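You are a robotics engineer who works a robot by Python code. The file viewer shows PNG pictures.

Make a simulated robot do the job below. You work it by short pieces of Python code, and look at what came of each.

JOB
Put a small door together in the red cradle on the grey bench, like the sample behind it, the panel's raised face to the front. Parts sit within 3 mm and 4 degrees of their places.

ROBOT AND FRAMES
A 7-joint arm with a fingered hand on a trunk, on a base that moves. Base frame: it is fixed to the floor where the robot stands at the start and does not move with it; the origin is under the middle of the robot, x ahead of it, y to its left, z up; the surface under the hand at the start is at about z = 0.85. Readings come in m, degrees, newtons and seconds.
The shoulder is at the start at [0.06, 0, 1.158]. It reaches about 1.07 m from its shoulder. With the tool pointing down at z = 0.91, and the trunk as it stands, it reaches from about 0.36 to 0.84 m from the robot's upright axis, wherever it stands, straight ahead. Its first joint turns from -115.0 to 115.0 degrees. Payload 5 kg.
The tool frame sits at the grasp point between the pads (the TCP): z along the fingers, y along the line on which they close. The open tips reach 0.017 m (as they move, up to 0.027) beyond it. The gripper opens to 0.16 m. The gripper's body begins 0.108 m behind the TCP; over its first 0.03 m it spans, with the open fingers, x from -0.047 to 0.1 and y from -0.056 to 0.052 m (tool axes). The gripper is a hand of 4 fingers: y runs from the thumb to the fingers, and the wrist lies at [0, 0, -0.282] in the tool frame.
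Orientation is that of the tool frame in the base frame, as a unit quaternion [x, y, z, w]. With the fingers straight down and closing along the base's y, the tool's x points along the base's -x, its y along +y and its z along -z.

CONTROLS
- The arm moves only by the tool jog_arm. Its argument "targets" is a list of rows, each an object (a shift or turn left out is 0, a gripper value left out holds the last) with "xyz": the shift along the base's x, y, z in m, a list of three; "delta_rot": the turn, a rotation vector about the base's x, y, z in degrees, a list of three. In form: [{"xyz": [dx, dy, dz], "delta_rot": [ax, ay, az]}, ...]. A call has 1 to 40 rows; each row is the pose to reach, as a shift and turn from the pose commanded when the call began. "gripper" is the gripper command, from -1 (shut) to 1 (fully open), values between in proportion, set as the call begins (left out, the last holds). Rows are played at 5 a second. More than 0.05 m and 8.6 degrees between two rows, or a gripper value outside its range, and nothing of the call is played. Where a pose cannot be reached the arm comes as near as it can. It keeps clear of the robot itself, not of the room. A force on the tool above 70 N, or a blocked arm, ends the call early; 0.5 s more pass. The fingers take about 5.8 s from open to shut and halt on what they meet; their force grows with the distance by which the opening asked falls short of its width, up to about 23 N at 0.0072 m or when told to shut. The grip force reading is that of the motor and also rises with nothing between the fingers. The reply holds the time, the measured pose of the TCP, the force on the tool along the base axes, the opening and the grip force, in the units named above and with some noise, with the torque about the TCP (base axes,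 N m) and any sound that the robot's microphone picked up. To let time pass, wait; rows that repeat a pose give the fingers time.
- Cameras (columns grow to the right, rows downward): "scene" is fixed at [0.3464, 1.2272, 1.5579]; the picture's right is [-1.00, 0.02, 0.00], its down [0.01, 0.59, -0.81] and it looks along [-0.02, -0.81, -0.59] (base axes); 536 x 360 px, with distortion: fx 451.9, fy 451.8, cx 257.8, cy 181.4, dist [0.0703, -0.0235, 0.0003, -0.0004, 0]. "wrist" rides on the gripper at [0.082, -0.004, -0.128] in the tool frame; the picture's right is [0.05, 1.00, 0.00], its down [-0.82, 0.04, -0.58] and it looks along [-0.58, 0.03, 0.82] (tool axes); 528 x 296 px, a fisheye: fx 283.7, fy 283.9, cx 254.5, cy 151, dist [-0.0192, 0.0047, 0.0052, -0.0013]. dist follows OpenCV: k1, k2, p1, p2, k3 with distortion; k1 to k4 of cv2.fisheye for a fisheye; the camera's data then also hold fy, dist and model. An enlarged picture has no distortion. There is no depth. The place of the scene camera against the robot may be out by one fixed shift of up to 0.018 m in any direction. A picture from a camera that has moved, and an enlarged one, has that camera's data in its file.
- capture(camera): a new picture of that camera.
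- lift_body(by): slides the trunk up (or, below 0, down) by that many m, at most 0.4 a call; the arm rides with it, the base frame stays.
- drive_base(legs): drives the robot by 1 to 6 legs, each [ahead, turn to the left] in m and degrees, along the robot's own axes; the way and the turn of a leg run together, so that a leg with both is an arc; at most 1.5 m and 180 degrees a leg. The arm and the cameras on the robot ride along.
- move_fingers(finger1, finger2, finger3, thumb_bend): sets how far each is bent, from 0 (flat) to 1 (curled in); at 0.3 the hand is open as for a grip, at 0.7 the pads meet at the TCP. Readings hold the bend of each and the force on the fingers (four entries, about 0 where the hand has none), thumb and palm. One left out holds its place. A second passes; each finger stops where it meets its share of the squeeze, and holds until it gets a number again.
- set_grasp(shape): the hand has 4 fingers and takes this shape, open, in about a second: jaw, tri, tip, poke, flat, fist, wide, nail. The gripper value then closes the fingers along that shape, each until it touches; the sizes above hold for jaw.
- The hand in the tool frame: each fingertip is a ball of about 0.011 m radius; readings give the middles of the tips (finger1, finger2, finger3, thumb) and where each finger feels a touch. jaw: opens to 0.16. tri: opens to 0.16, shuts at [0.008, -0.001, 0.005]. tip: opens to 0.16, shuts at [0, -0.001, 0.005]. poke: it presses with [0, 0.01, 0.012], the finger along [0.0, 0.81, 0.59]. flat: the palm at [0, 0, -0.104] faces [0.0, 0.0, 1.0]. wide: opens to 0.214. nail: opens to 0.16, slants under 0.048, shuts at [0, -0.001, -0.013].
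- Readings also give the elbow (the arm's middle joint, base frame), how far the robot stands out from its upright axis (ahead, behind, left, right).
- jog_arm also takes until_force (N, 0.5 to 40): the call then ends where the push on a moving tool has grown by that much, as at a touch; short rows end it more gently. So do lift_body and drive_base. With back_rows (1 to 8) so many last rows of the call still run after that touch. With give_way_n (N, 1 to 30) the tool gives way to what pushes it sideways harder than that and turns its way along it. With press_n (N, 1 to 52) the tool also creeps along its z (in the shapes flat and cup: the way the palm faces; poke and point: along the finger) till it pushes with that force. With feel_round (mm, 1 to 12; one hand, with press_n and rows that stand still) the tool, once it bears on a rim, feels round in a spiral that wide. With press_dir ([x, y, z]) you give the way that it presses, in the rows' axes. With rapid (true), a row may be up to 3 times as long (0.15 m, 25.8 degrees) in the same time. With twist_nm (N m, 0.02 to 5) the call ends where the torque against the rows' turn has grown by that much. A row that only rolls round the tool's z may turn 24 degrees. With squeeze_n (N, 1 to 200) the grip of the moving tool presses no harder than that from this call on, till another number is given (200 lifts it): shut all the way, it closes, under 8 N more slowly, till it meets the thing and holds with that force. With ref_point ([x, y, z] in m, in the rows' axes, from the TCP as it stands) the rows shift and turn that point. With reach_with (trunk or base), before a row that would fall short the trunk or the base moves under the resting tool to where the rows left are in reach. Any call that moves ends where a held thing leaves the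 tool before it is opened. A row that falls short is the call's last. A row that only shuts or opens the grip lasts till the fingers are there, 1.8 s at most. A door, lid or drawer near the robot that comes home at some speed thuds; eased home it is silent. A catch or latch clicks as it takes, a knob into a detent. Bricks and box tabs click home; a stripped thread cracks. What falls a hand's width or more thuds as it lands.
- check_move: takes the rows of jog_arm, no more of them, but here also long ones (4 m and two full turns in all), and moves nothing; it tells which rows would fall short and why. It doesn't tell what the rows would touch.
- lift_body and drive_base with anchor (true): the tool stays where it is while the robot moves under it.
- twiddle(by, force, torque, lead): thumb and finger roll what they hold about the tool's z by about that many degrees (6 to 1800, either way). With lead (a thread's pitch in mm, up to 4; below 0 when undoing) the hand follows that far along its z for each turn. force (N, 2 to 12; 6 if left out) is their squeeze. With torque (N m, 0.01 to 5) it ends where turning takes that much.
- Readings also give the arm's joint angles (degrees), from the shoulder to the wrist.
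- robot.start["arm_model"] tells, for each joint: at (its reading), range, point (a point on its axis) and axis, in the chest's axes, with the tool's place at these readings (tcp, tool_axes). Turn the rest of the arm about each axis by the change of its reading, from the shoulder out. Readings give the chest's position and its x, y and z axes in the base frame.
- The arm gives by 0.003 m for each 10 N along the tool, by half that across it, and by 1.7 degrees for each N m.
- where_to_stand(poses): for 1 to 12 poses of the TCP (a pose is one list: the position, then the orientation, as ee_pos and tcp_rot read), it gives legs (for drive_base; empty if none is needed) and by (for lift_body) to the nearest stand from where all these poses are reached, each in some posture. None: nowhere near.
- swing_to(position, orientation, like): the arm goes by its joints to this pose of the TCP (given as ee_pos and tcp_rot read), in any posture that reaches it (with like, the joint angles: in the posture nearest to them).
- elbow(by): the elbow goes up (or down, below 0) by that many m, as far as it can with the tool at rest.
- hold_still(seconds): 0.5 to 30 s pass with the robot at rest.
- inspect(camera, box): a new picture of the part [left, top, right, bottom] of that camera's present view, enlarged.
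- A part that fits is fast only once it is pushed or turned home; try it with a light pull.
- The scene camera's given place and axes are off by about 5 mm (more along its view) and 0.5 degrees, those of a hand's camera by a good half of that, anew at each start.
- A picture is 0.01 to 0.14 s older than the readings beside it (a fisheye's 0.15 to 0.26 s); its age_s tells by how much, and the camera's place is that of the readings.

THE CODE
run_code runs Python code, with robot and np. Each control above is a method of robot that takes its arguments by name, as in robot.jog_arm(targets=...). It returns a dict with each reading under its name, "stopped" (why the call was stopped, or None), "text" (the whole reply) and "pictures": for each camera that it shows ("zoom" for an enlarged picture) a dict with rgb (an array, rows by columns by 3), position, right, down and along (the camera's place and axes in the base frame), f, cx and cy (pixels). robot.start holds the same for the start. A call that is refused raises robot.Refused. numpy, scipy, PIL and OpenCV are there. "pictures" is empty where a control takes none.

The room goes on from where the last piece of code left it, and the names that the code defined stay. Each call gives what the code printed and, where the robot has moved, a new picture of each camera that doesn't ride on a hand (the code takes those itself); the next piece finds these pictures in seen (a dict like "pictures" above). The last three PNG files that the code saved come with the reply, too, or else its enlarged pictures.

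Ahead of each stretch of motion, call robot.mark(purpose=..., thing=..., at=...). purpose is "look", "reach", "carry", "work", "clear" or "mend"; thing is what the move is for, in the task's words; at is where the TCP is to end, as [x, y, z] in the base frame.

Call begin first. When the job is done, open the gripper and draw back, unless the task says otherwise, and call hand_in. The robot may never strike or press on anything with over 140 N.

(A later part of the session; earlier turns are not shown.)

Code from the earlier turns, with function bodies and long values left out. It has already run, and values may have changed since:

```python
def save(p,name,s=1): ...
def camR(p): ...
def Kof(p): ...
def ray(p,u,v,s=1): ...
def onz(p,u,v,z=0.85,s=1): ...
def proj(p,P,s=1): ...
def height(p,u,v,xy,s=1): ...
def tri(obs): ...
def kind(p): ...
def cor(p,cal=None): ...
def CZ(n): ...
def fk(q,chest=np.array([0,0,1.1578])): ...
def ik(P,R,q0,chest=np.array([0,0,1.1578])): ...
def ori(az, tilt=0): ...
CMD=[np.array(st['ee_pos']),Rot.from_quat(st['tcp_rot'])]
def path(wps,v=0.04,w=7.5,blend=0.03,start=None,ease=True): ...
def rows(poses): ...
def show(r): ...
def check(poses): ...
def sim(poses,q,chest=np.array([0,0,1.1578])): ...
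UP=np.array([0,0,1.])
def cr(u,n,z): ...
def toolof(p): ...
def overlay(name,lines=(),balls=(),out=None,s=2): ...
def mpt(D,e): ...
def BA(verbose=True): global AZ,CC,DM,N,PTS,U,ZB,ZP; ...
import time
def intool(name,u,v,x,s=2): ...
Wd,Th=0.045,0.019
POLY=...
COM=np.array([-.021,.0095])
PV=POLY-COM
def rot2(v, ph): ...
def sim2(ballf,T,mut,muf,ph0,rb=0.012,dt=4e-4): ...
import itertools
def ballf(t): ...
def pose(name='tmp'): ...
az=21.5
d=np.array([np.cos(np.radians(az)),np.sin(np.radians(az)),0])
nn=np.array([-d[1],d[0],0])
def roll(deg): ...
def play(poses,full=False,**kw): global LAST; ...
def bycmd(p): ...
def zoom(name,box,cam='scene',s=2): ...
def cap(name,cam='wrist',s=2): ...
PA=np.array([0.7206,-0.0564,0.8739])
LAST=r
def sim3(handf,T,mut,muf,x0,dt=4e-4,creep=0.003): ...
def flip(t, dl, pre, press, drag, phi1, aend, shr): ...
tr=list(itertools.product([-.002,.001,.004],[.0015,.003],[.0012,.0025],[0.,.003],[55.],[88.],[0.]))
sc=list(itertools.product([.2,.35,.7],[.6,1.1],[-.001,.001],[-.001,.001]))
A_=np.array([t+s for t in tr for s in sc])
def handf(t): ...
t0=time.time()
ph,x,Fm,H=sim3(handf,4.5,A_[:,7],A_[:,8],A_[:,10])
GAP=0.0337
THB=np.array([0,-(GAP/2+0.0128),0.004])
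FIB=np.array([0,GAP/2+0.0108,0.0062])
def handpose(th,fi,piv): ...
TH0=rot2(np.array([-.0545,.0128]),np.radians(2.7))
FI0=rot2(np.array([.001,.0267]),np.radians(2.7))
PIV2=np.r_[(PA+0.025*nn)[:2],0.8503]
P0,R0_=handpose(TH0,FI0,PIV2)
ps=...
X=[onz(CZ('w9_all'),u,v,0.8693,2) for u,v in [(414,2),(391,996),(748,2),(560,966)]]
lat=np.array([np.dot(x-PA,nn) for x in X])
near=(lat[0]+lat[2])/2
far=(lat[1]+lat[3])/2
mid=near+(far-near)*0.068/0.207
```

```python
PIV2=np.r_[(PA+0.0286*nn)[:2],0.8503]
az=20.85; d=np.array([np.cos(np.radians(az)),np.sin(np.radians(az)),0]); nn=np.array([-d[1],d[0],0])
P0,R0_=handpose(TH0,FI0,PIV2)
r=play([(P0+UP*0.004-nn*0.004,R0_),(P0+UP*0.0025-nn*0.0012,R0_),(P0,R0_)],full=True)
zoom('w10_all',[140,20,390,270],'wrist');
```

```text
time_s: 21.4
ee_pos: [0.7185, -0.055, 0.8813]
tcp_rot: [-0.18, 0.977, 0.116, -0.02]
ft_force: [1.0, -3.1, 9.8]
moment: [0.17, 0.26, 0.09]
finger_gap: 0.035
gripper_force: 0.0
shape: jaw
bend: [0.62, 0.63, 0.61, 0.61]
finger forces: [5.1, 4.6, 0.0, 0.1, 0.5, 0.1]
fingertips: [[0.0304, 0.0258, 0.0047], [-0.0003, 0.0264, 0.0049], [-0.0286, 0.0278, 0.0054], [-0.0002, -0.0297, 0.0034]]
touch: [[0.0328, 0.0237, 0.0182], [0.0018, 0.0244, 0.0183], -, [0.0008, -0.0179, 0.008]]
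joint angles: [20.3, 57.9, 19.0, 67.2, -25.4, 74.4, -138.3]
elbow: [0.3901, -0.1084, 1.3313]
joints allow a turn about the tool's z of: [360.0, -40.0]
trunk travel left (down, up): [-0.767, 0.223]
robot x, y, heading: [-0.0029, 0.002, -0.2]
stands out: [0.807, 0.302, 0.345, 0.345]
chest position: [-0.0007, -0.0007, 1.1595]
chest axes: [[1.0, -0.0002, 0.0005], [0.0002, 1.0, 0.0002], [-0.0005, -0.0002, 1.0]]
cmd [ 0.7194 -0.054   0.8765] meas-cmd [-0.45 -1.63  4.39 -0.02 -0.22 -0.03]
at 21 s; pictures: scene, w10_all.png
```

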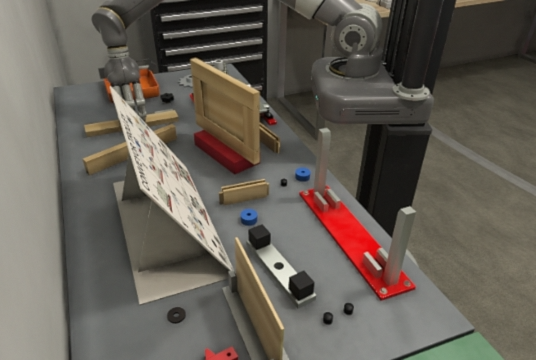

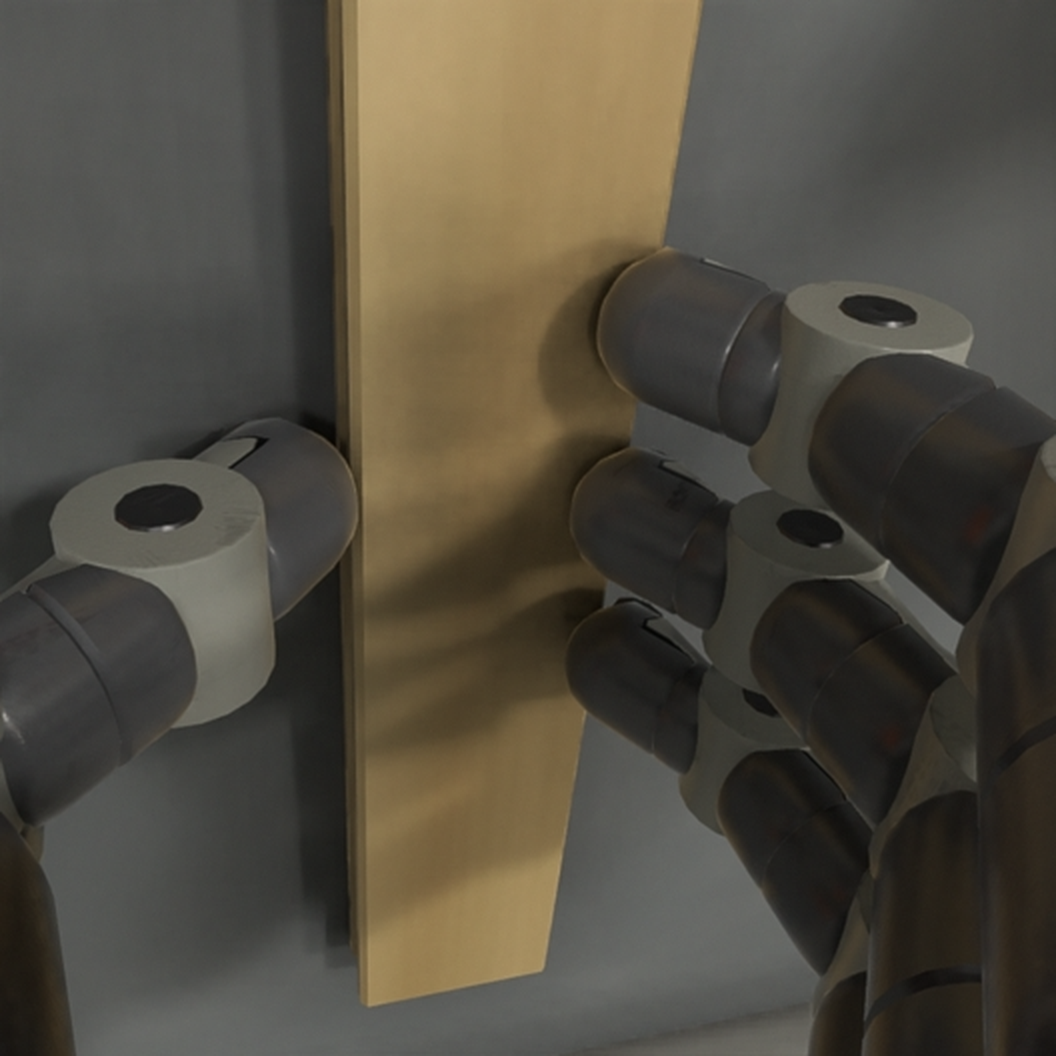

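```python
r=play([(P0+UP*0.0065-nn*0.001,R0_)])
GAP=0.039; THB=np.array([0,-(GAP/2+0.0120),0.004]); FIB=np.array([0,GAP/2+0.0100,0.0058])
TH0=rot2(np.array([-.0548,.0130]),np.radians(2.4)); FI0=rot2(np.array([.0047,.0263]),np.radians(2.4)); print(np.linalg.norm(TH0-FI0),np.linalg.norm(THB-FIB))
P0,R0_=handpose(TH0,FI0,PIV2)
r=play([(P0+UP*0.006-nn*0.001,R0_),(P0+UP*0.005-nn*0.0005,R0_),(P0+UP*0.0025-nn*0.0005,R0_),(P0,R0_)],gripper=-1+2*GAP/0.16,full=True)
zoom('w11_all',[140,20,390,270],'wrist');
```

```text
{'stopped': None, 'time_s': 22.6, 'ee_pos': [0.719, -0.0549, 0.8811], 'tcp_rot': [-0.18, 0.977, 0.116, -0.021], 'ft_force': [0.4, 0.6, -1.0], 'moment': [-0.03, -0.02, -0.01], 'finger_gap': 0.0338, 'gripper_force': 0.0, 'bend': [0.62, 0.61, 0.62, 0.61], 'finger forces': [0.0, 0.0, 0.2, 0.1, 0.3, 0.0], 'fingertips': [[0.0297, 0.0271, 0.0063], [-0.0006, 0.0273, 0.007], [-0.0301, 0.0266, 0.006], [-0.0002, -0.0297, 0.0034]], 'joint angles': [20.2, 57.6, 18.9, 67.7, -25.5, 74.5, -138.2], 'elbow': [0.3906, -0.1097, 1.3344], 'chest position': [-0.0001, -0.0004, 1.1593]}
cmd [ 0.7197 -0.055   0.883 ] meas-cmd [-0.69 -0.51 -1.82  0.05 -0.02  0.01]
0.0609683524461667 0.06102655159846409
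time_s: 23.7
ee_pos: [0.7189, -0.0514, 0.8776]
tcp_rot: [-0.181, 0.978, 0.103, -0.017]
ft_force: [1.0, -0.8, 2.8]
moment: [0.05, 0.0, 0.01]
finger_gap: 0.0394
gripper_force: 0.0
shape: jaw
bend: [0.6, 0.6, 0.6, 0.6]
finger forces: [1.4, 1.0, 0.4, 0.0, 0.7, 0.0]
fingertips: [[0.0301, 0.03, 0.0054], [0.0001, 0.03, 0.0061], [-0.0293, 0.0302, 0.0056], [0.0002, -0.0336, 0.0038]]
touch: [[0.0303, 0.0247, 0.0131], [0.0005, 0.0245, 0.0126], [-0.0301, 0.0233, 0.0133], [0.0006, -0.0212, 0.0067]]
joint angles: [19.5, 57.0, 18.5, 69.2, -25.5, 71.8, -136.3]
elbow: [0.3881, -0.1042, 1.3377]
joints allow a turn about the tool's z of: [360.0, -40.0]
trunk travel left (down, up): [-0.767, 0.223]
robot x, y, heading: [-0.0029, 0.002, -0.2]
stands out: [0.801, 0.302, 0.345, 0.345]
chest position: [-0.0003, -0.0005, 1.1595]
chest axes: [[1.0, 0.0, 0.0001], [0.0, 1.0, 0.0], [-0.0001, 0.0, 1.0]]
cmd [ 0.7187 -0.0524  0.876 ] meas-cmd [ 0.33  0.4   1.79 -0.06 -0.28 -0.13]
at 24 s; pictures: scene, w11_all.png
```

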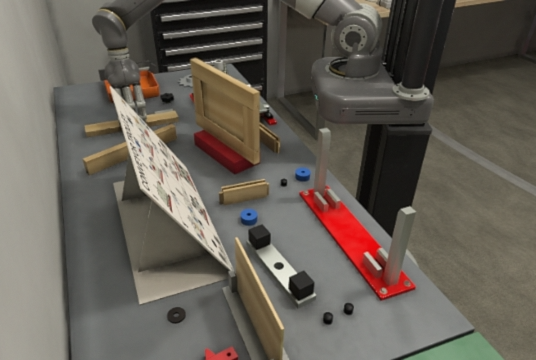

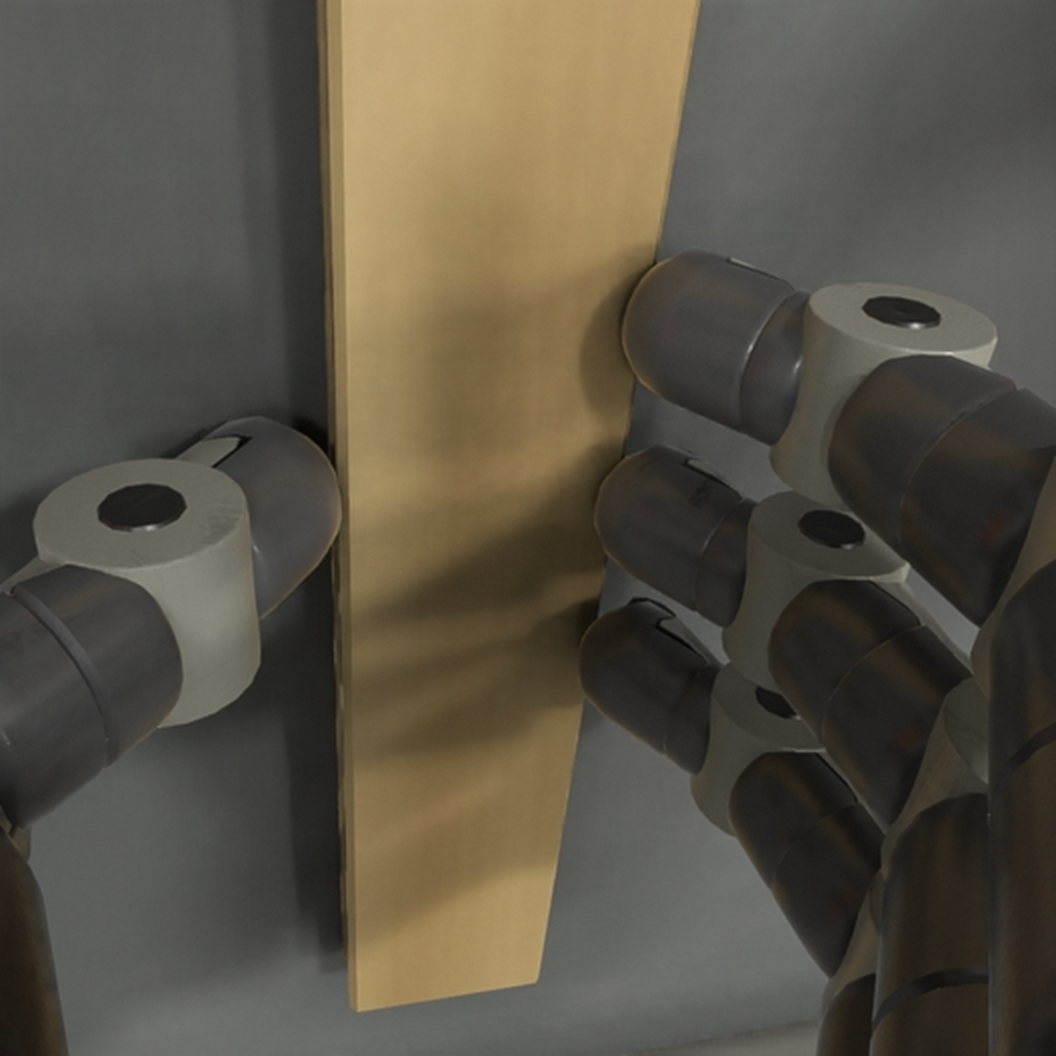

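```python
TC=np.array([-.0555,.0147]); FC=np.array([-.001+.001,.019])+0.00985*np.array([np.cos(np.radians(61)),np.sin(np.radians(61))])-[0,.0008]; print(FC,np.linalg.norm(FC-TC))
def flip2(t,dx,dz,dg,drag,phi1,aend,shr):
    e=np.clip((t-.2)/.3,0,1); f=np.clip((t-.5)/2.2,0,1); g=np.clip((t-2.7)/1.4,0,1); o=0*dx
    th=TC+np.stack([(dx+dg/2)*e,-dz*e],-1); fi=FC+np.stack([(dx-dg/2)*e,-dz*e],-1)
    a1=dz/0.0555*e; a=a1+(np.radians(phi1)-a1)*f; th=rot2(th,a); fi=rot2(fi,a)
    R0=np.linalg.norm(th,axis=-1); a0=np.arctan2(th[:,1],-th[:,0]); aa=a0+(np.radians(aend)-a0)*g; R_=R0-shr*g
    sh=np.stack([-R_*np.cos(aa)+drag*f,R_*np.sin(aa)],-1)-th
    return th+sh,fi+sh,a
tr=list(itertools.product([0,.001,.002],[.0005,.0015],[0,.003],[0.,.003],[52.],[89.],[0.]))
sc=list(itertools.product([.2,.35,.7],[.6,1.1],[-.0007,.0007],[-.0005,.0005]))
A_=np.array([t+s for t in tr for s in sc])
def handf(t):
    a,b,c=flip2(t,*A_[:,:7].T); e=np.c_[A_[:,10],A_[:,9]]*min(1,t/1.2); return a+e,b+e,c
ph,x,Fm,H=sim3(handf,4.5,A_[:,7],A_[:,8],0*A_[:,10])
for i,t in enumerate(tr):
    s_=slice(i*len(sc),(i+1)*len(sc)); ok=(ph[s_]>70)&(ph[s_]<108); print(t[:4],ok.reshape(6,4).sum(1),'ph',np.percentile(ph[s_][ok],[0,50,100]).round(0) if ok.any() else '','F',Fm[s_].max().round(1),'over',(ph[s_]>=108).sum())
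```

```text
[0.0048 0.0268] 0.061480843578334166
(0, 0.0005, 0, 0.0) [4 4 4 4 4 4] ph [78. 90. 91.] F 8.3 over 0
(0, 0.0005, 0, 0.003) [4 4 4 4 4 4] ph [84. 90. 90.] F 8.3 over 0
(0, 0.0005, 0.003, 0.0) [4 4 4 4 4 4] ph [71. 82. 90.] F 9.3 over 0
(0, 0.0005, 0.003, 0.003) [4 4 4 4 4 4] ph [73. 85. 90.] F 9.3 over 0
(0, 0.0015, 0, 0.0) [4 4 4 4 4 4] ph [76. 86. 91.] F 8.3 over 0
(0, 0.0015, 0, 0.003) [4 4 4 4 4 4] ph [78. 88. 90.] F 8.3 over 0
(0, 0.0015, 0.003, 0.0) [3 2 4 4 4 4] ph [70. 81. 83.] F 11.4 over 0
(0, 0.0015, 0.003, 0.003) [4 4 4 4 4 4] ph [70. 84. 86.] F 11.4 over 0
(0.001, 0.0005, 0, 0.0) [4 4 4 4 4 4] ph [72. 86. 90.] F 8.3 over 0
(0.001, 0.0005, 0, 0.003) [4 4 4 4 4 4] ph [73. 88. 94.] F 8.3 over 0
(0.001, 0.0005, 0.003, 0.0) [2 2 4 4 4 4] ph [73. 81. 82.] F 10.1 over 0
(0.001, 0.0005, 0.003, 0.003) [4 4 4 4 4 4] ph [70. 84. 86.] F 10.1 over 0
(0.001, 0.0015, 0, 0.0) [4 4 4 4 4 4] ph [71. 83. 90.] F 8.3 over 0
(0.001, 0.0015, 0, 0.003) [4 4 4 4 4 4] ph [73. 85. 90.] F 8.3 over 0
(0.001, 0.0015, 0.003, 0.0) [2 2 4 4 4 4] ph [72. 81. 82.] F 10.5 over 0
(0.001, 0.0015, 0.003, 0.003) [3 2 4 4 4 4] ph [70. 84. 86.] F 10.5 over 0
(0.002, 0.0005, 0, 0.0) [2 2 4 4 4 4] ph [73. 79. 81.] F 8.3 over 0
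(0.002, 0.0005, 0, 0.003) [4 2 4 4 4 4] ph [70. 83. 86.] F 8.3 over 0
(0.002, 0.0005, 0.003, 0.0) [1 0 4 4 4 4] ph [70. 80. 81.] F 10.9 over 0
(0.002, 0.0005, 0.003, 0.003) [2 2 4 4 4 4] ph [71. 83. 86.] F 10.9 over 0
(0.002, 0.0015, 0, 0.0) [2 2 4 4 4 4] ph [73. 80. 82.] F 8.3 over 0
(0.002, 0.0015, 0, 0.003) [2 2 4 4 4 4] ph [74. 84. 87.] F 8.3 over 0
(0.002, 0.0015, 0.003, 0.0) [0 0 4 4 4 4] ph [80. 80. 82.] F 11.5 over 0
(0.002, 0.0015, 0.003, 0.003) [2 1 4 4 4 4] ph [70. 84. 86.] F 11.5 over 0
at 24 s; pictures: none, as the robot has not moved
```

```python
prm=[np.array([v]) for v in (.0007,.0015,0.,.003,52.,89.,0.)]
def flippose(t):
    a,b,c=flip2(t,*prm); R=roll(np.degrees(c[0]))*R0_; th=P0+R0_.apply(THB)+nn*(a[0,0]-TC[0])+UP*(a[0,1]-TC[1]); return th-R.apply(THB),R
ps=[flippose(t) for t in [.5,.62,.8,1.02,1.27,1.52,1.77,2.02,2.25,2.45,2.6,2.7]]
q,e=sim(ps+[flippose(4.1)],np.array(LAST['joint angles'])); print(q,fk(q)[2][[3,5]])
r=play(ps,full=True)
zoom('w12_all',[140,20,390,270],'wrist'); zoom('z12',[70,95,160,155]); zoom('z12b',[50,0,230,170]);
```

```text
[-26.1885  49.768  -13.7315  91.4408 -57.5749  53.5932 -74.9752] [[0.3514 0.1326 1.3784]
 [0.6348 0.1678 1.1054]]
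time_s: 26.5
ee_pos: [0.7071, -0.0233, 0.8854]
tcp_rot: [-0.171, 0.924, -0.338, 0.063]
ft_force: [-0.2, -0.3, -0.9]
moment: [0.01, 0.01, -0.02]
finger_gap: 0.0392
gripper_force: 0.2
shape: jaw
bend: [0.6, 0.61, 0.6, 0.6]
finger forces: [0.0, 0.0, 0.0, 0.1, 0.0, 0.0]
fingertips: [[0.0301, 0.03, 0.0054], [0.0003, 0.0301, 0.0055], [-0.0293, 0.0302, 0.0056], [-0.0005, -0.0316, 0.0043]]
joint angles: [-24.3, 50.6, -14.3, 90.8, -57.4, 51.5, -75.6]
elbow: [0.357, 0.1251, 1.3735]
joints allow a turn about the tool's z of: [330.0, -100.0]
trunk travel left (down, up): [-0.767, 0.223]
robot x, y, heading: [-0.0029, 0.002, -0.2]
stands out: [0.744, 0.302, 0.345, 0.345]
chest position: [-0.0001, -0.0006, 1.1594]
chest axes: [[1.0, 0.0, 0.0], [0.0, 1.0, 0.0001], [0.0, -0.0001, 1.0]]
cmd [ 0.7074 -0.0227  0.885 ] meas-cmd [ 0.27 -0.78  1.01  0.07 -0.18 -0.09]
at 26 s; pictures: scene, w12_all.png, z12.png, z12b.png
```

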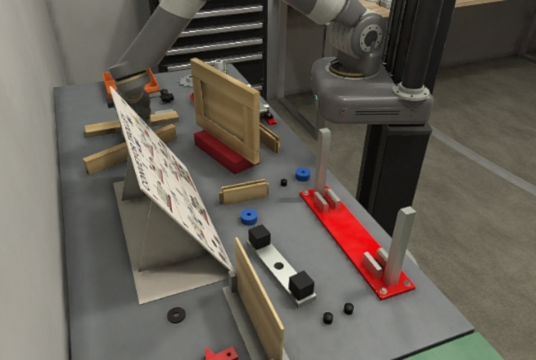

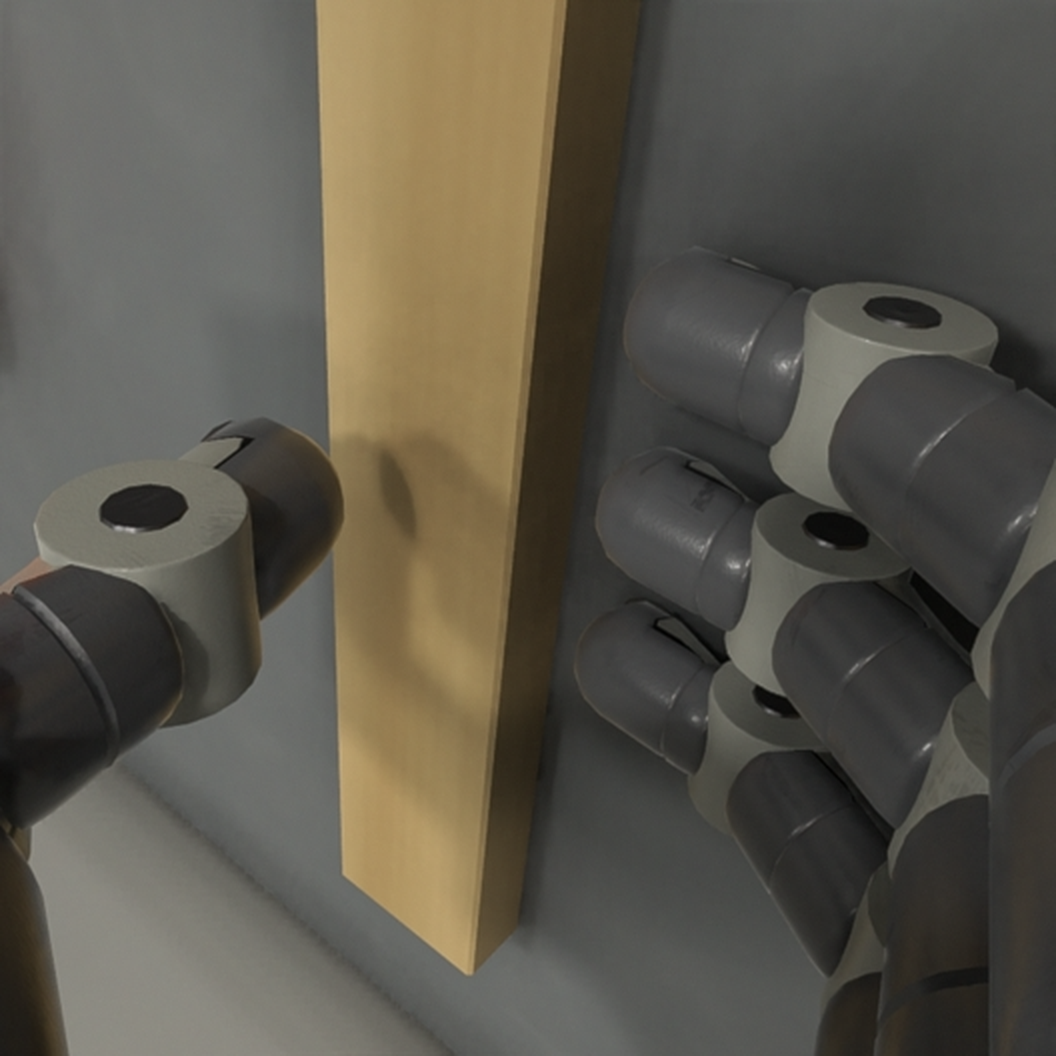

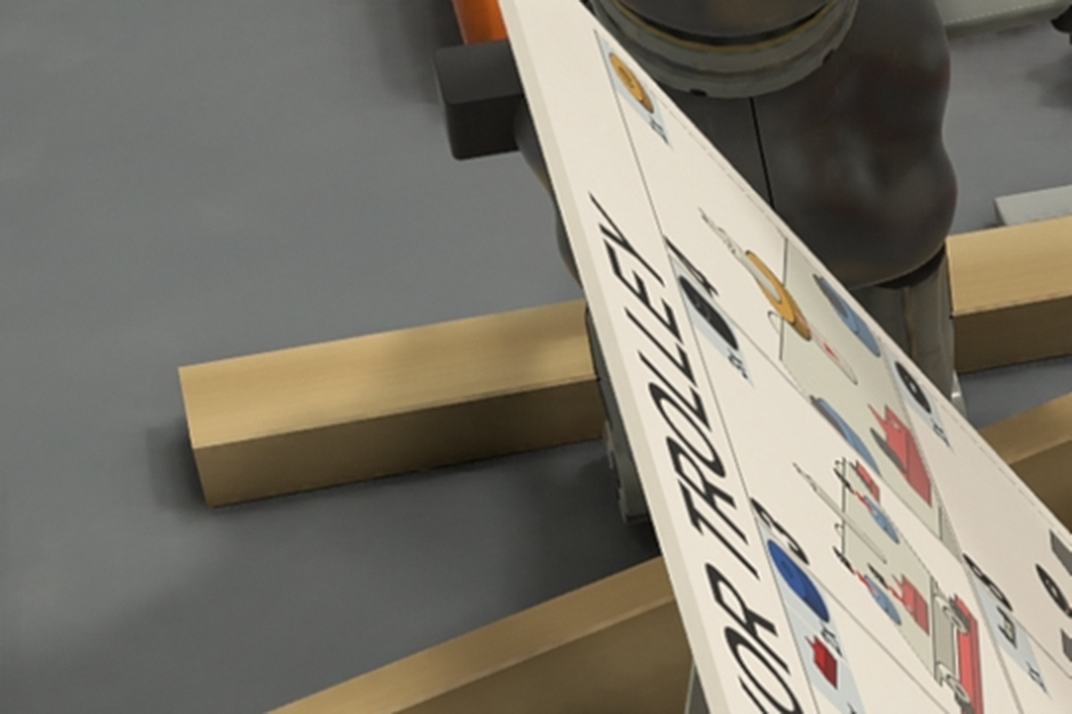

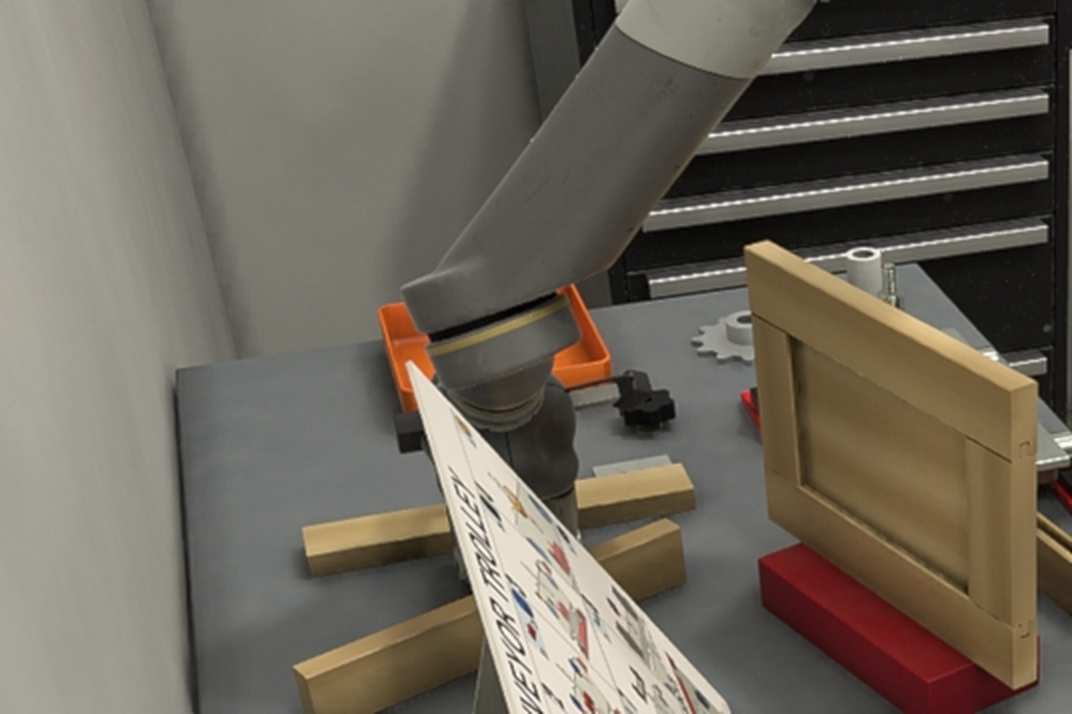

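```python
X=[onz(CZ('w12_all'),u,v,0.8693,2) for u,v in [(317,2),(343,875),(555,2),(468,974)]]
lat=np.array([np.dot(x-PIV2,nn) for x in X]); print(lat,[np.dot(x-PIV2,d).round(4) for x in X]); near=(lat[0]+lat[2])/2; far=(lat[1]+lat[3])/2; mid=near+(far-near)*0.068/0.207
print('pivot shift',mid+0.0215,'yaw',np.degrees((far-near)/0.207))
PIV3=PIV2+(mid+0.0215)*nn
az+=np.degrees((far-near)/0.207); d=np.array([np.cos(np.radians(az)),np.sin(np.radians(az)),0]); nn=np.array([-d[1],d[0],0])
TH0=np.array([-.0575,.0143]); FI0=np.array([.002,.0282])
P0,R0_=handpose(TH0,FI0,PIV3)
ps=path([(CMD[0]+UP*0.008-nn*0.004,roll(-10)*CMD[1]),(P0+UP*0.02,roll(10)*R0_),(P0+UP*0.008-nn*0.002,R0_)],v=0.01,w=7.5,blend=0.005)+[(P0+UP*0.004,R0_),(P0+UP*0.0015,R0_),(P0,R0_)]
r=play(ps,full=True)
zoom('w13_all',[140,20,390,270],'wrist');
```

```text
[-0.0395 -0.0407  0.0032  0.0023] [np.float64(-0.0627), np.float64(0.1389), np.float64(-0.0677), np.float64(0.1381)]
pivot shift 0.002994667617930772 yaw -0.301131357196479
time_s: 29.5
ee_pos: [0.7189, -0.0531, 0.8772]
tcp_rot: [-0.178, 0.976, 0.127, -0.022]
ft_force: [0.9, 0.0, 2.4]
moment: [0.04, 0.0, -0.03]
finger_gap: 0.0394
gripper_force: 0.1
shape: jaw
bend: [0.6, 0.61, 0.6, 0.6]
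finger forces: [0.9, 0.4, 0.7, 0.0, 0.0, 0.0]
fingertips: [[0.0301, 0.03, 0.0054], [0.0003, 0.0301, 0.0055], [-0.0293, 0.0302, 0.0056], [-0.0005, -0.0316, 0.0043]]
touch: [[0.0295, 0.027, 0.0151], [0.0003, 0.0262, 0.0154], [-0.0302, 0.0255, 0.0149], -]
joint angles: [20.3, 58.5, 18.7, 66.8, -24.4, 75.1, -139.1]
elbow: [0.392, -0.1074, 1.3306]
joints allow a turn about the tool's z of: [360.0, -40.0]
trunk travel left (down, up): [-0.767, 0.223]
robot x, y, heading: [-0.0029, 0.002, -0.2]
stands out: [0.809, 0.302, 0.345, 0.345]
chest position: [-0.0002, -0.0005, 1.1594]
chest axes: [[1.0, 0.0, 0.0], [0.0, 1.0, 0.0], [0.0, 0.0, 1.0]]
cmd [ 0.7189 -0.0533  0.8765] meas-cmd [-0.08 -0.53  0.74  0.01 -0.07 -0.1 ]
at 29 s; pictures: scene, w13_all.png
```

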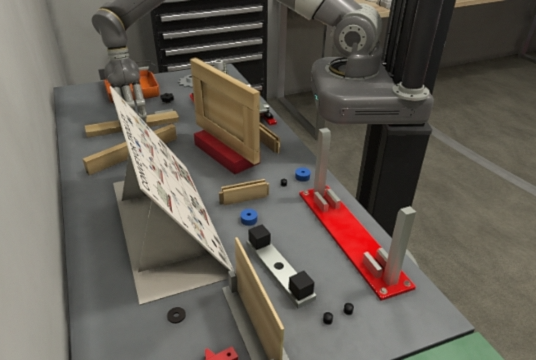

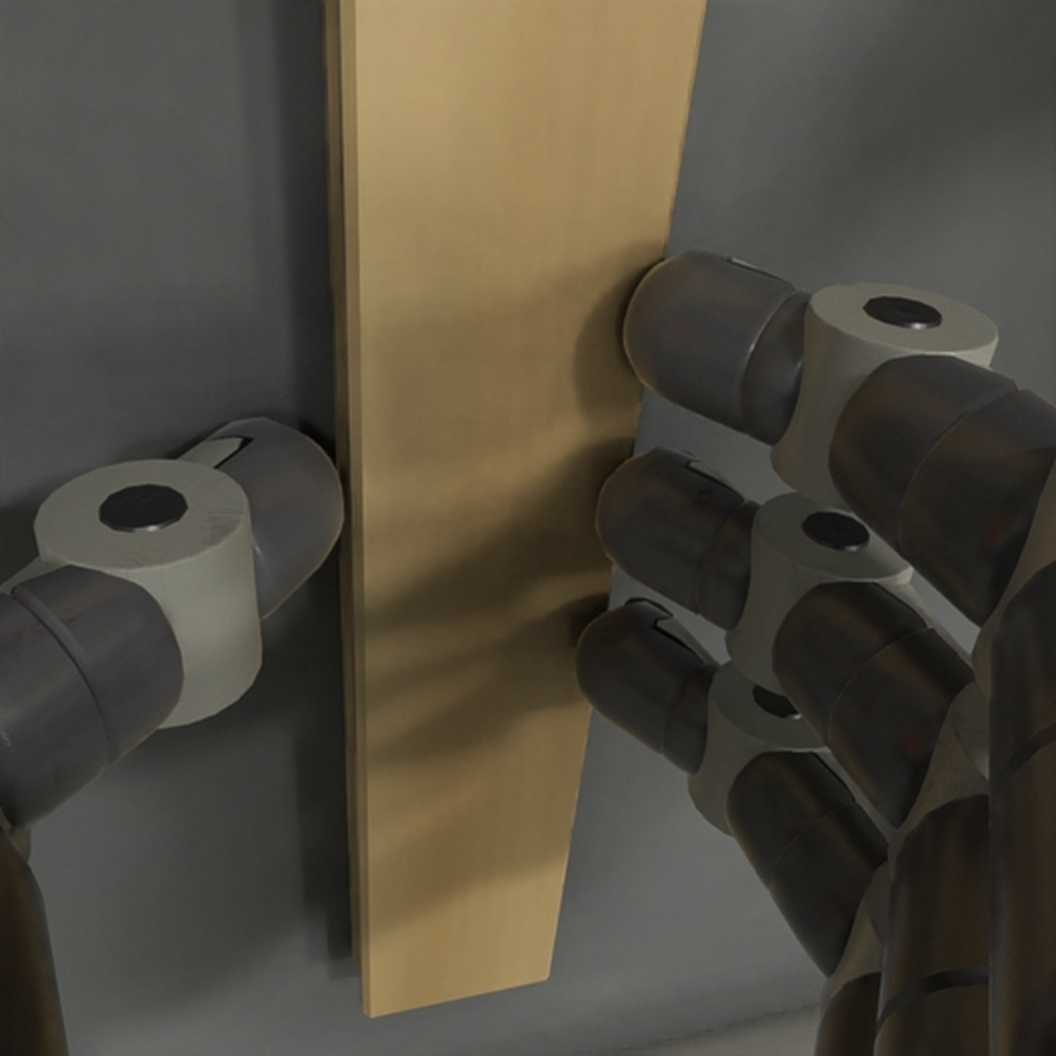

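```python
r=play([(P0-UP*0.0007,R0_)]*3,gripper=-1+2*0.030/0.16,squeeze_n=6,full=True)
zoom('w14_all',[140,20,390,270],'wrist');
```

```text
time_s: 30.8
ee_pos: [0.719, -0.0533, 0.8774]
tcp_rot: [-0.177, 0.975, 0.128, -0.024]
ft_force: [0.6, -0.5, 6.1]
mean force: [-0.12, 0.07, 5.77]
moment: [0.17, 0.03, -0.01]
finger_gap: 0.0356
gripper_force: 5.8
shape: jaw
bend: [0.61, 0.62, 0.62, 0.62]
finger forces: [2.6, 2.4, 2.2, 0.0, 3.2, 0.0]
fingertips: [[0.03, 0.028, 0.0061], [0.0003, 0.0279, 0.006], [-0.0299, 0.0277, 0.0063], [-0.0002, -0.028, 0.003]]
touch: [[0.0302, 0.0254, 0.0167], [-0.0006, 0.0246, 0.0158], [-0.0305, 0.0245, 0.0161], [0.0001, -0.0173, 0.007]]
joint angles: [20.3, 58.7, 18.7, 66.4, -24.5, 75.5, -139.3]
elbow: [0.3915, -0.1102, 1.3256]
joints allow a turn about the tool's z of: [360.0, -40.0]
trunk travel left (down, up): [-0.767, 0.223]
robot x, y, heading: [-0.0029, 0.002, -0.2]
stands out: [0.81, 0.302, 0.345, 0.345]
chest position: [-0.0005, -0.0005, 1.1594]
chest axes: [[1.0, -0.0001, 0.0003], [0.0001, 1.0, 0.0], [-0.0003, 0.0, 1.0]]
cmd [ 0.7189 -0.0533  0.8758] meas-cmd [ 0.18 -0.49  1.75 -0.16 -0.01 -0.05]
at 31 s; pictures: scene, w14_all.png
```

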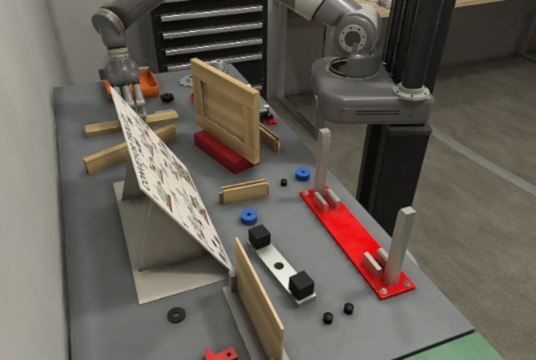

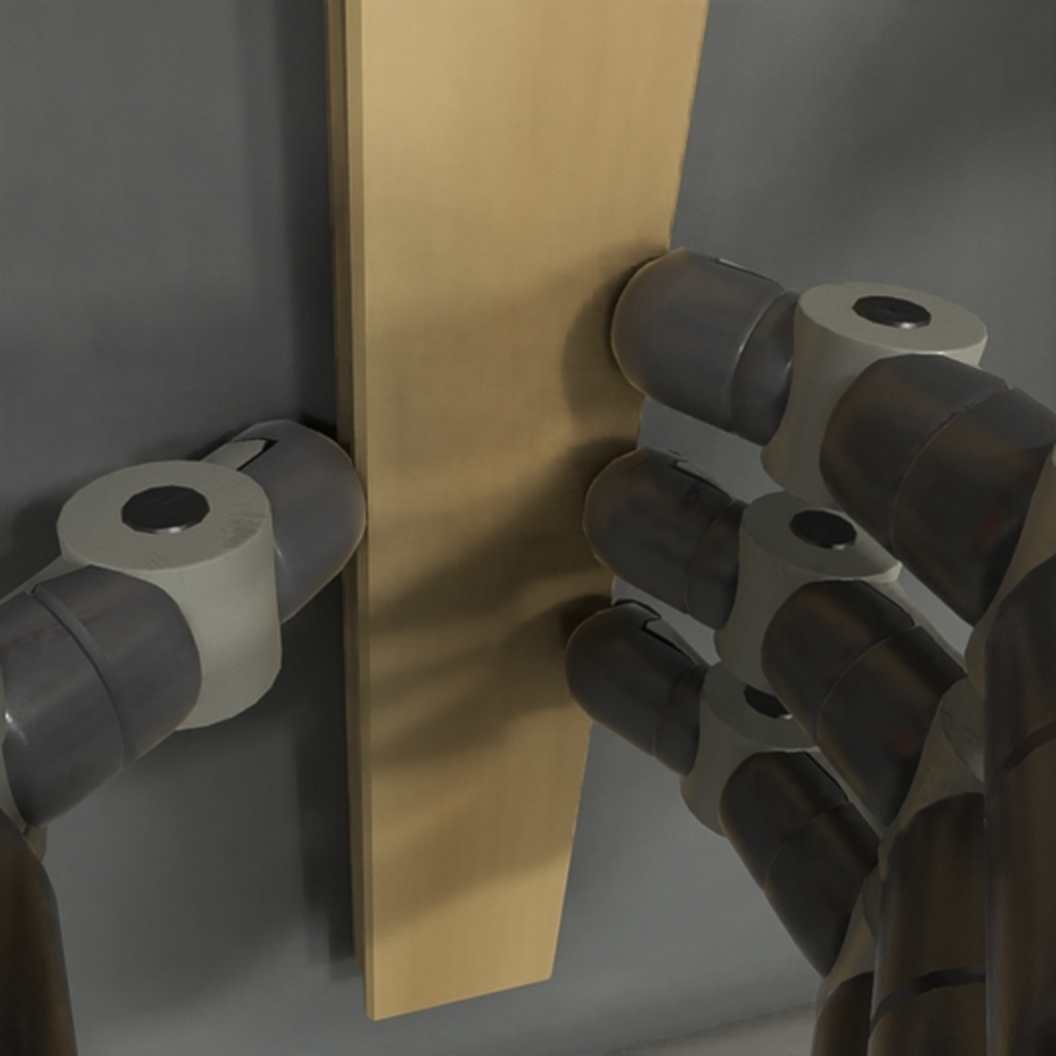

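```python
fc=CMD[0]+CMD[1].apply([0,.0248,.0162])
PB=fc+roll(-3.2).apply(CMD[0]-fc); RB=roll(-3.2)*CMD[1]
r=play([(PB,RB)],full=True)
def rollpose(a,drag=0.0): 
    pv=PIV3-UP*0.0015
    return pv+roll(a).apply(PB-pv)+nn*drag,roll(a)*RB
r=play([rollpose(a,0.002*a/60) for a in (3,8,13,16)],full=True)
zoom('w15_all',[140,20,390,270],'wrist'); zoom('z15',[70,95,160,155]);
```

```text
time_s: 31.4
ee_pos: [0.7196, -0.0543, 0.876]
tcp_rot: [-0.177, 0.972, 0.154, -0.027]
ft_force: [1.3, -0.8, 6.1]
moment: [-0.12, 0.02, 0.01]
finger_gap: 0.0349
gripper_force: 6.5
shape: jaw
bend: [0.61, 0.61, 0.61, 0.62]
finger forces: [2.0, 1.5, 1.1, 0.0, 8.6, 0.1]
fingertips: [[0.03, 0.028, 0.0061], [0.0003, 0.0279, 0.006], [-0.0299, 0.0277, 0.0063], [-0.0002, -0.028, 0.003]]
touch: [[0.0288, 0.026, 0.0175], [-0.0007, 0.0248, 0.0174], [-0.0324, 0.0258, 0.0179], [0.0009, -0.0237, 0.0131]]
joint angles: [21.6, 60.4, 19.7, 64.1, -23.9, 78.4, -142.0]
elbow: [0.3938, -0.1169, 1.313]
joints allow a turn about the tool's z of: [360.0, -40.0]
trunk travel left (down, up): [-0.767, 0.223]
robot x, y, heading: [-0.0029, 0.002, -0.2]
stands out: [0.815, 0.302, 0.345, 0.345]
chest position: [-0.0006, -0.0003, 1.1594]
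chest axes: [[1.0, 0.0, 0.0004], [0.0, 1.0, -0.0002], [-0.0004, 0.0002, 1.0]]
cmd [ 0.7191 -0.0537  0.8742] meas-cmd [ 0.14 -1.27  2.05  0.09 -0.14 -0.03]
time_s: 32.6
ee_pos: [0.7164, -0.0464, 0.8845]
tcp_rot: [-0.177, 0.984, 0.021, -0.005]
ft_force: [0.0, -0.5, 9.0]
moment: [0.2, 0.06, 0.05]
finger_gap: 0.0344
gripper_force: 5.8
shape: jaw
bend: [0.62, 0.62, 0.62, 0.62]
finger forces: [3.5, 3.5, 3.8, 0.0, 4.9, 0.1]
fingertips: [[0.0302, 0.0272, 0.0059], [0.0001, 0.027, 0.0062], [-0.03, 0.0264, 0.0062], [0.0003, -0.0289, 0.0042]]
touch: [[0.0304, 0.0238, 0.0167], [-0.0012, 0.025, 0.0164], [-0.0305, 0.0253, 0.0166], [-0.0004, -0.018, 0.0071]]
joint angles: [13.6, 51.9, 13.9, 76.0, -28.0, 63.7, -126.1]
elbow: [0.3811, -0.0676, 1.3659]
joints allow a turn about the tool's z of: [360.0, -60.0]
trunk travel left (down, up): [-0.767, 0.223]
robot x, y, heading: [-0.0029, 0.002, -0.2]
stands out: [0.776, 0.302, 0.345, 0.345]
chest position: [-0.0007, -0.0004, 1.1594]
chest axes: [[1.0, -0.0001, 0.0004], [0.0001, 1.0, -0.0001], [-0.0004, 0.0001, 1.0]]
cmd [ 0.716  -0.0456  0.8811] meas-cmd [ 0.53 -1.26  2.55 -0.43 -0.02  0.16]
at 33 s; pictures: scene, w15_all.png, z15.png
```

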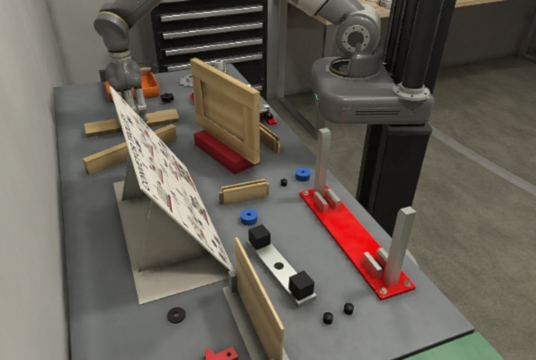

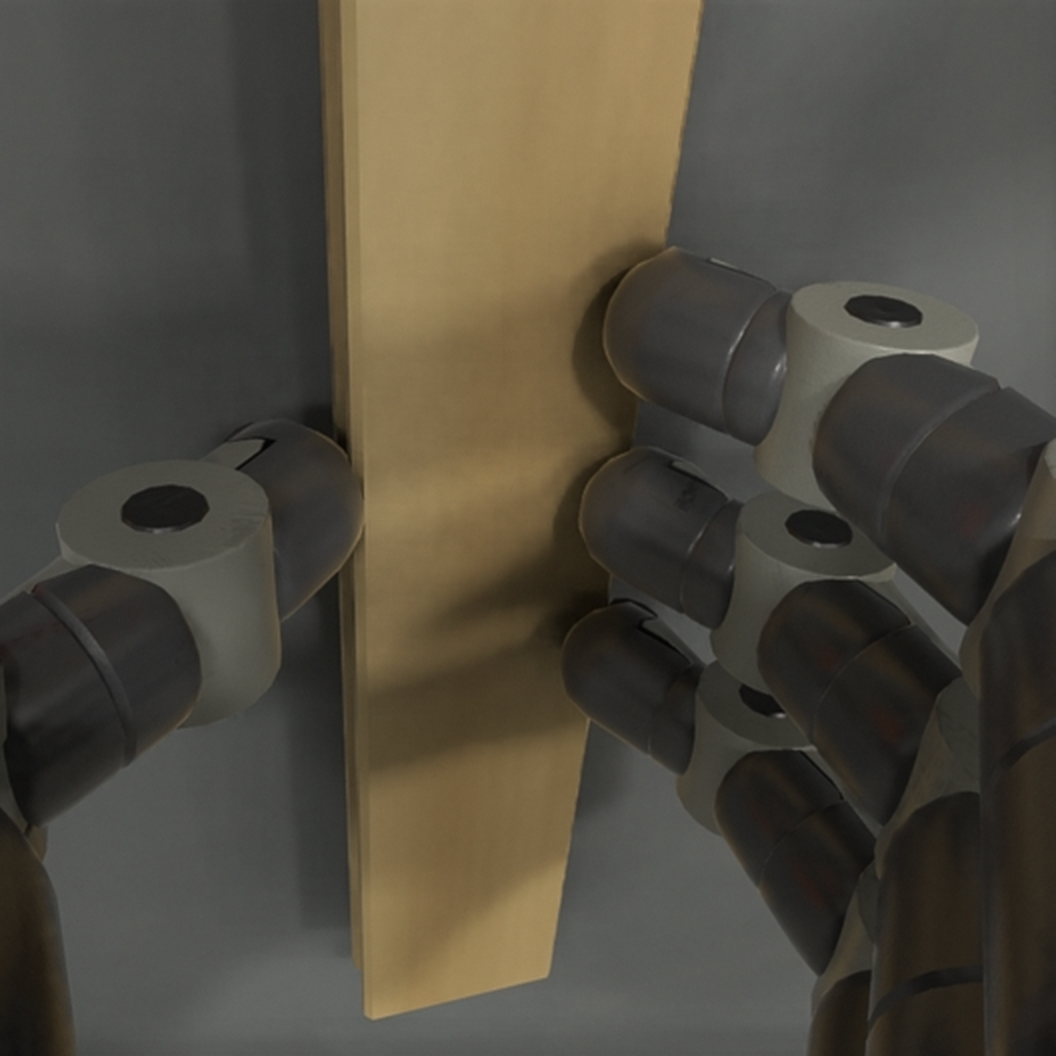

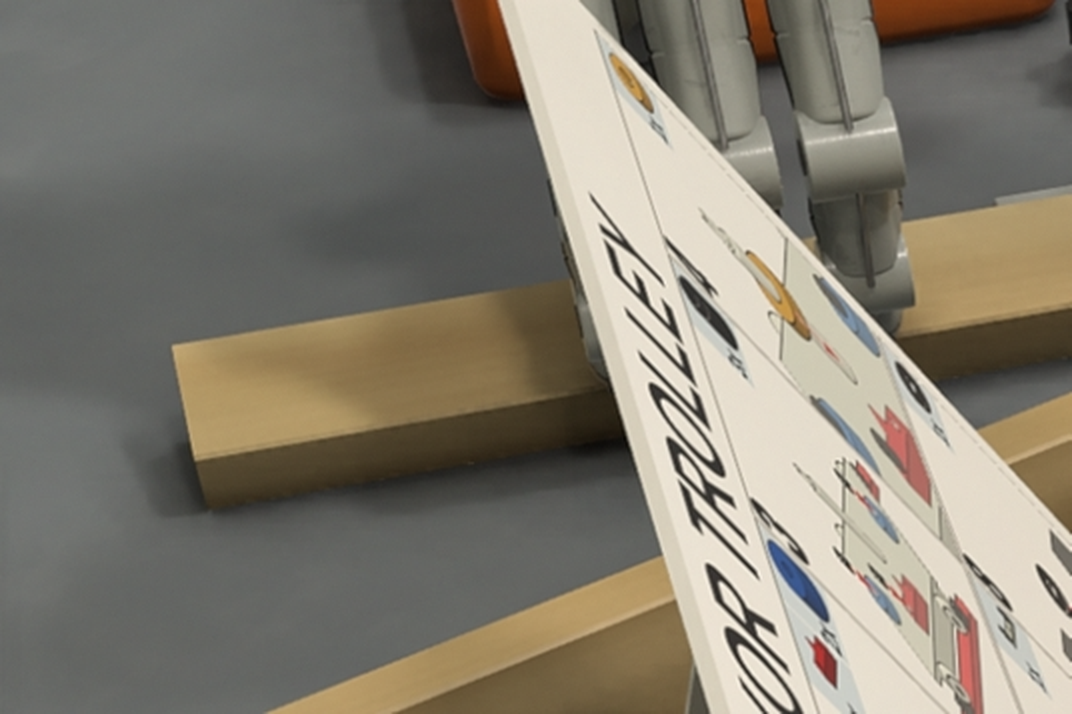

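```python
ps=[]
for a in (19,25,32,39,46,52,57,60):
    p_,r_=rollpose(a,0.001*a/60+0.0003); ps.append((p_+UP*0.0007*(a-16)/44,r_))
r=play(ps,full=True)
zoom('w16_all',[140,20,390,270],'wrist'); zoom('z16',[70,95,160,155]); zoom('z16b',[50,0,230,170]);
```

```text
time_s: 34.6
ee_pos: [0.7047, -0.019, 0.8875]
tcp_rot: [-0.167, 0.919, -0.352, 0.067]
ft_force: [-1.1, 1.0, 5.9]
moment: [-0.06, 0.02, -0.01]
finger_gap: 0.0336
gripper_force: 5.5
shape: jaw
bend: [0.62, 0.62, 0.62, 0.62]
finger forces: [2.0, 1.6, 1.2, 0.0, 7.1, 0.1]
fingertips: [[0.0302, 0.0272, 0.0059], [0.0001, 0.027, 0.0062], [-0.03, 0.0264, 0.0062], [0.0003, -0.0289, 0.0042]]
touch: [[0.0293, 0.0243, 0.0161], [-0.0007, 0.0238, 0.0178], [-0.0322, 0.025, 0.0165], [0.0, -0.0182, 0.007]]
joint angles: [-27.7, 51.3, -17.4, 91.0, -56.5, 51.8, -74.6]
elbow: [0.3526, 0.1412, 1.3719]
joints allow a turn about the tool's z of: [320.0, -100.0]
trunk travel left (down, up): [-0.767, 0.223]
robot x, y, heading: [-0.0029, 0.002, -0.2]
stands out: [0.742, 0.302, 0.345, 0.345]
chest position: [-0.0007, -0.0005, 1.1593]
chest axes: [[1.0, 0.0, 0.0005], [0.0, 1.0, 0.0], [-0.0005, 0.0, 1.0]]
cmd [ 0.7059 -0.0185  0.887 ] meas-cmd [-0.96 -0.1   2.    0.07 -0.34  0.12]
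at 35 s; pictures: scene, w16_all.png, z16.png, z16b.png
```

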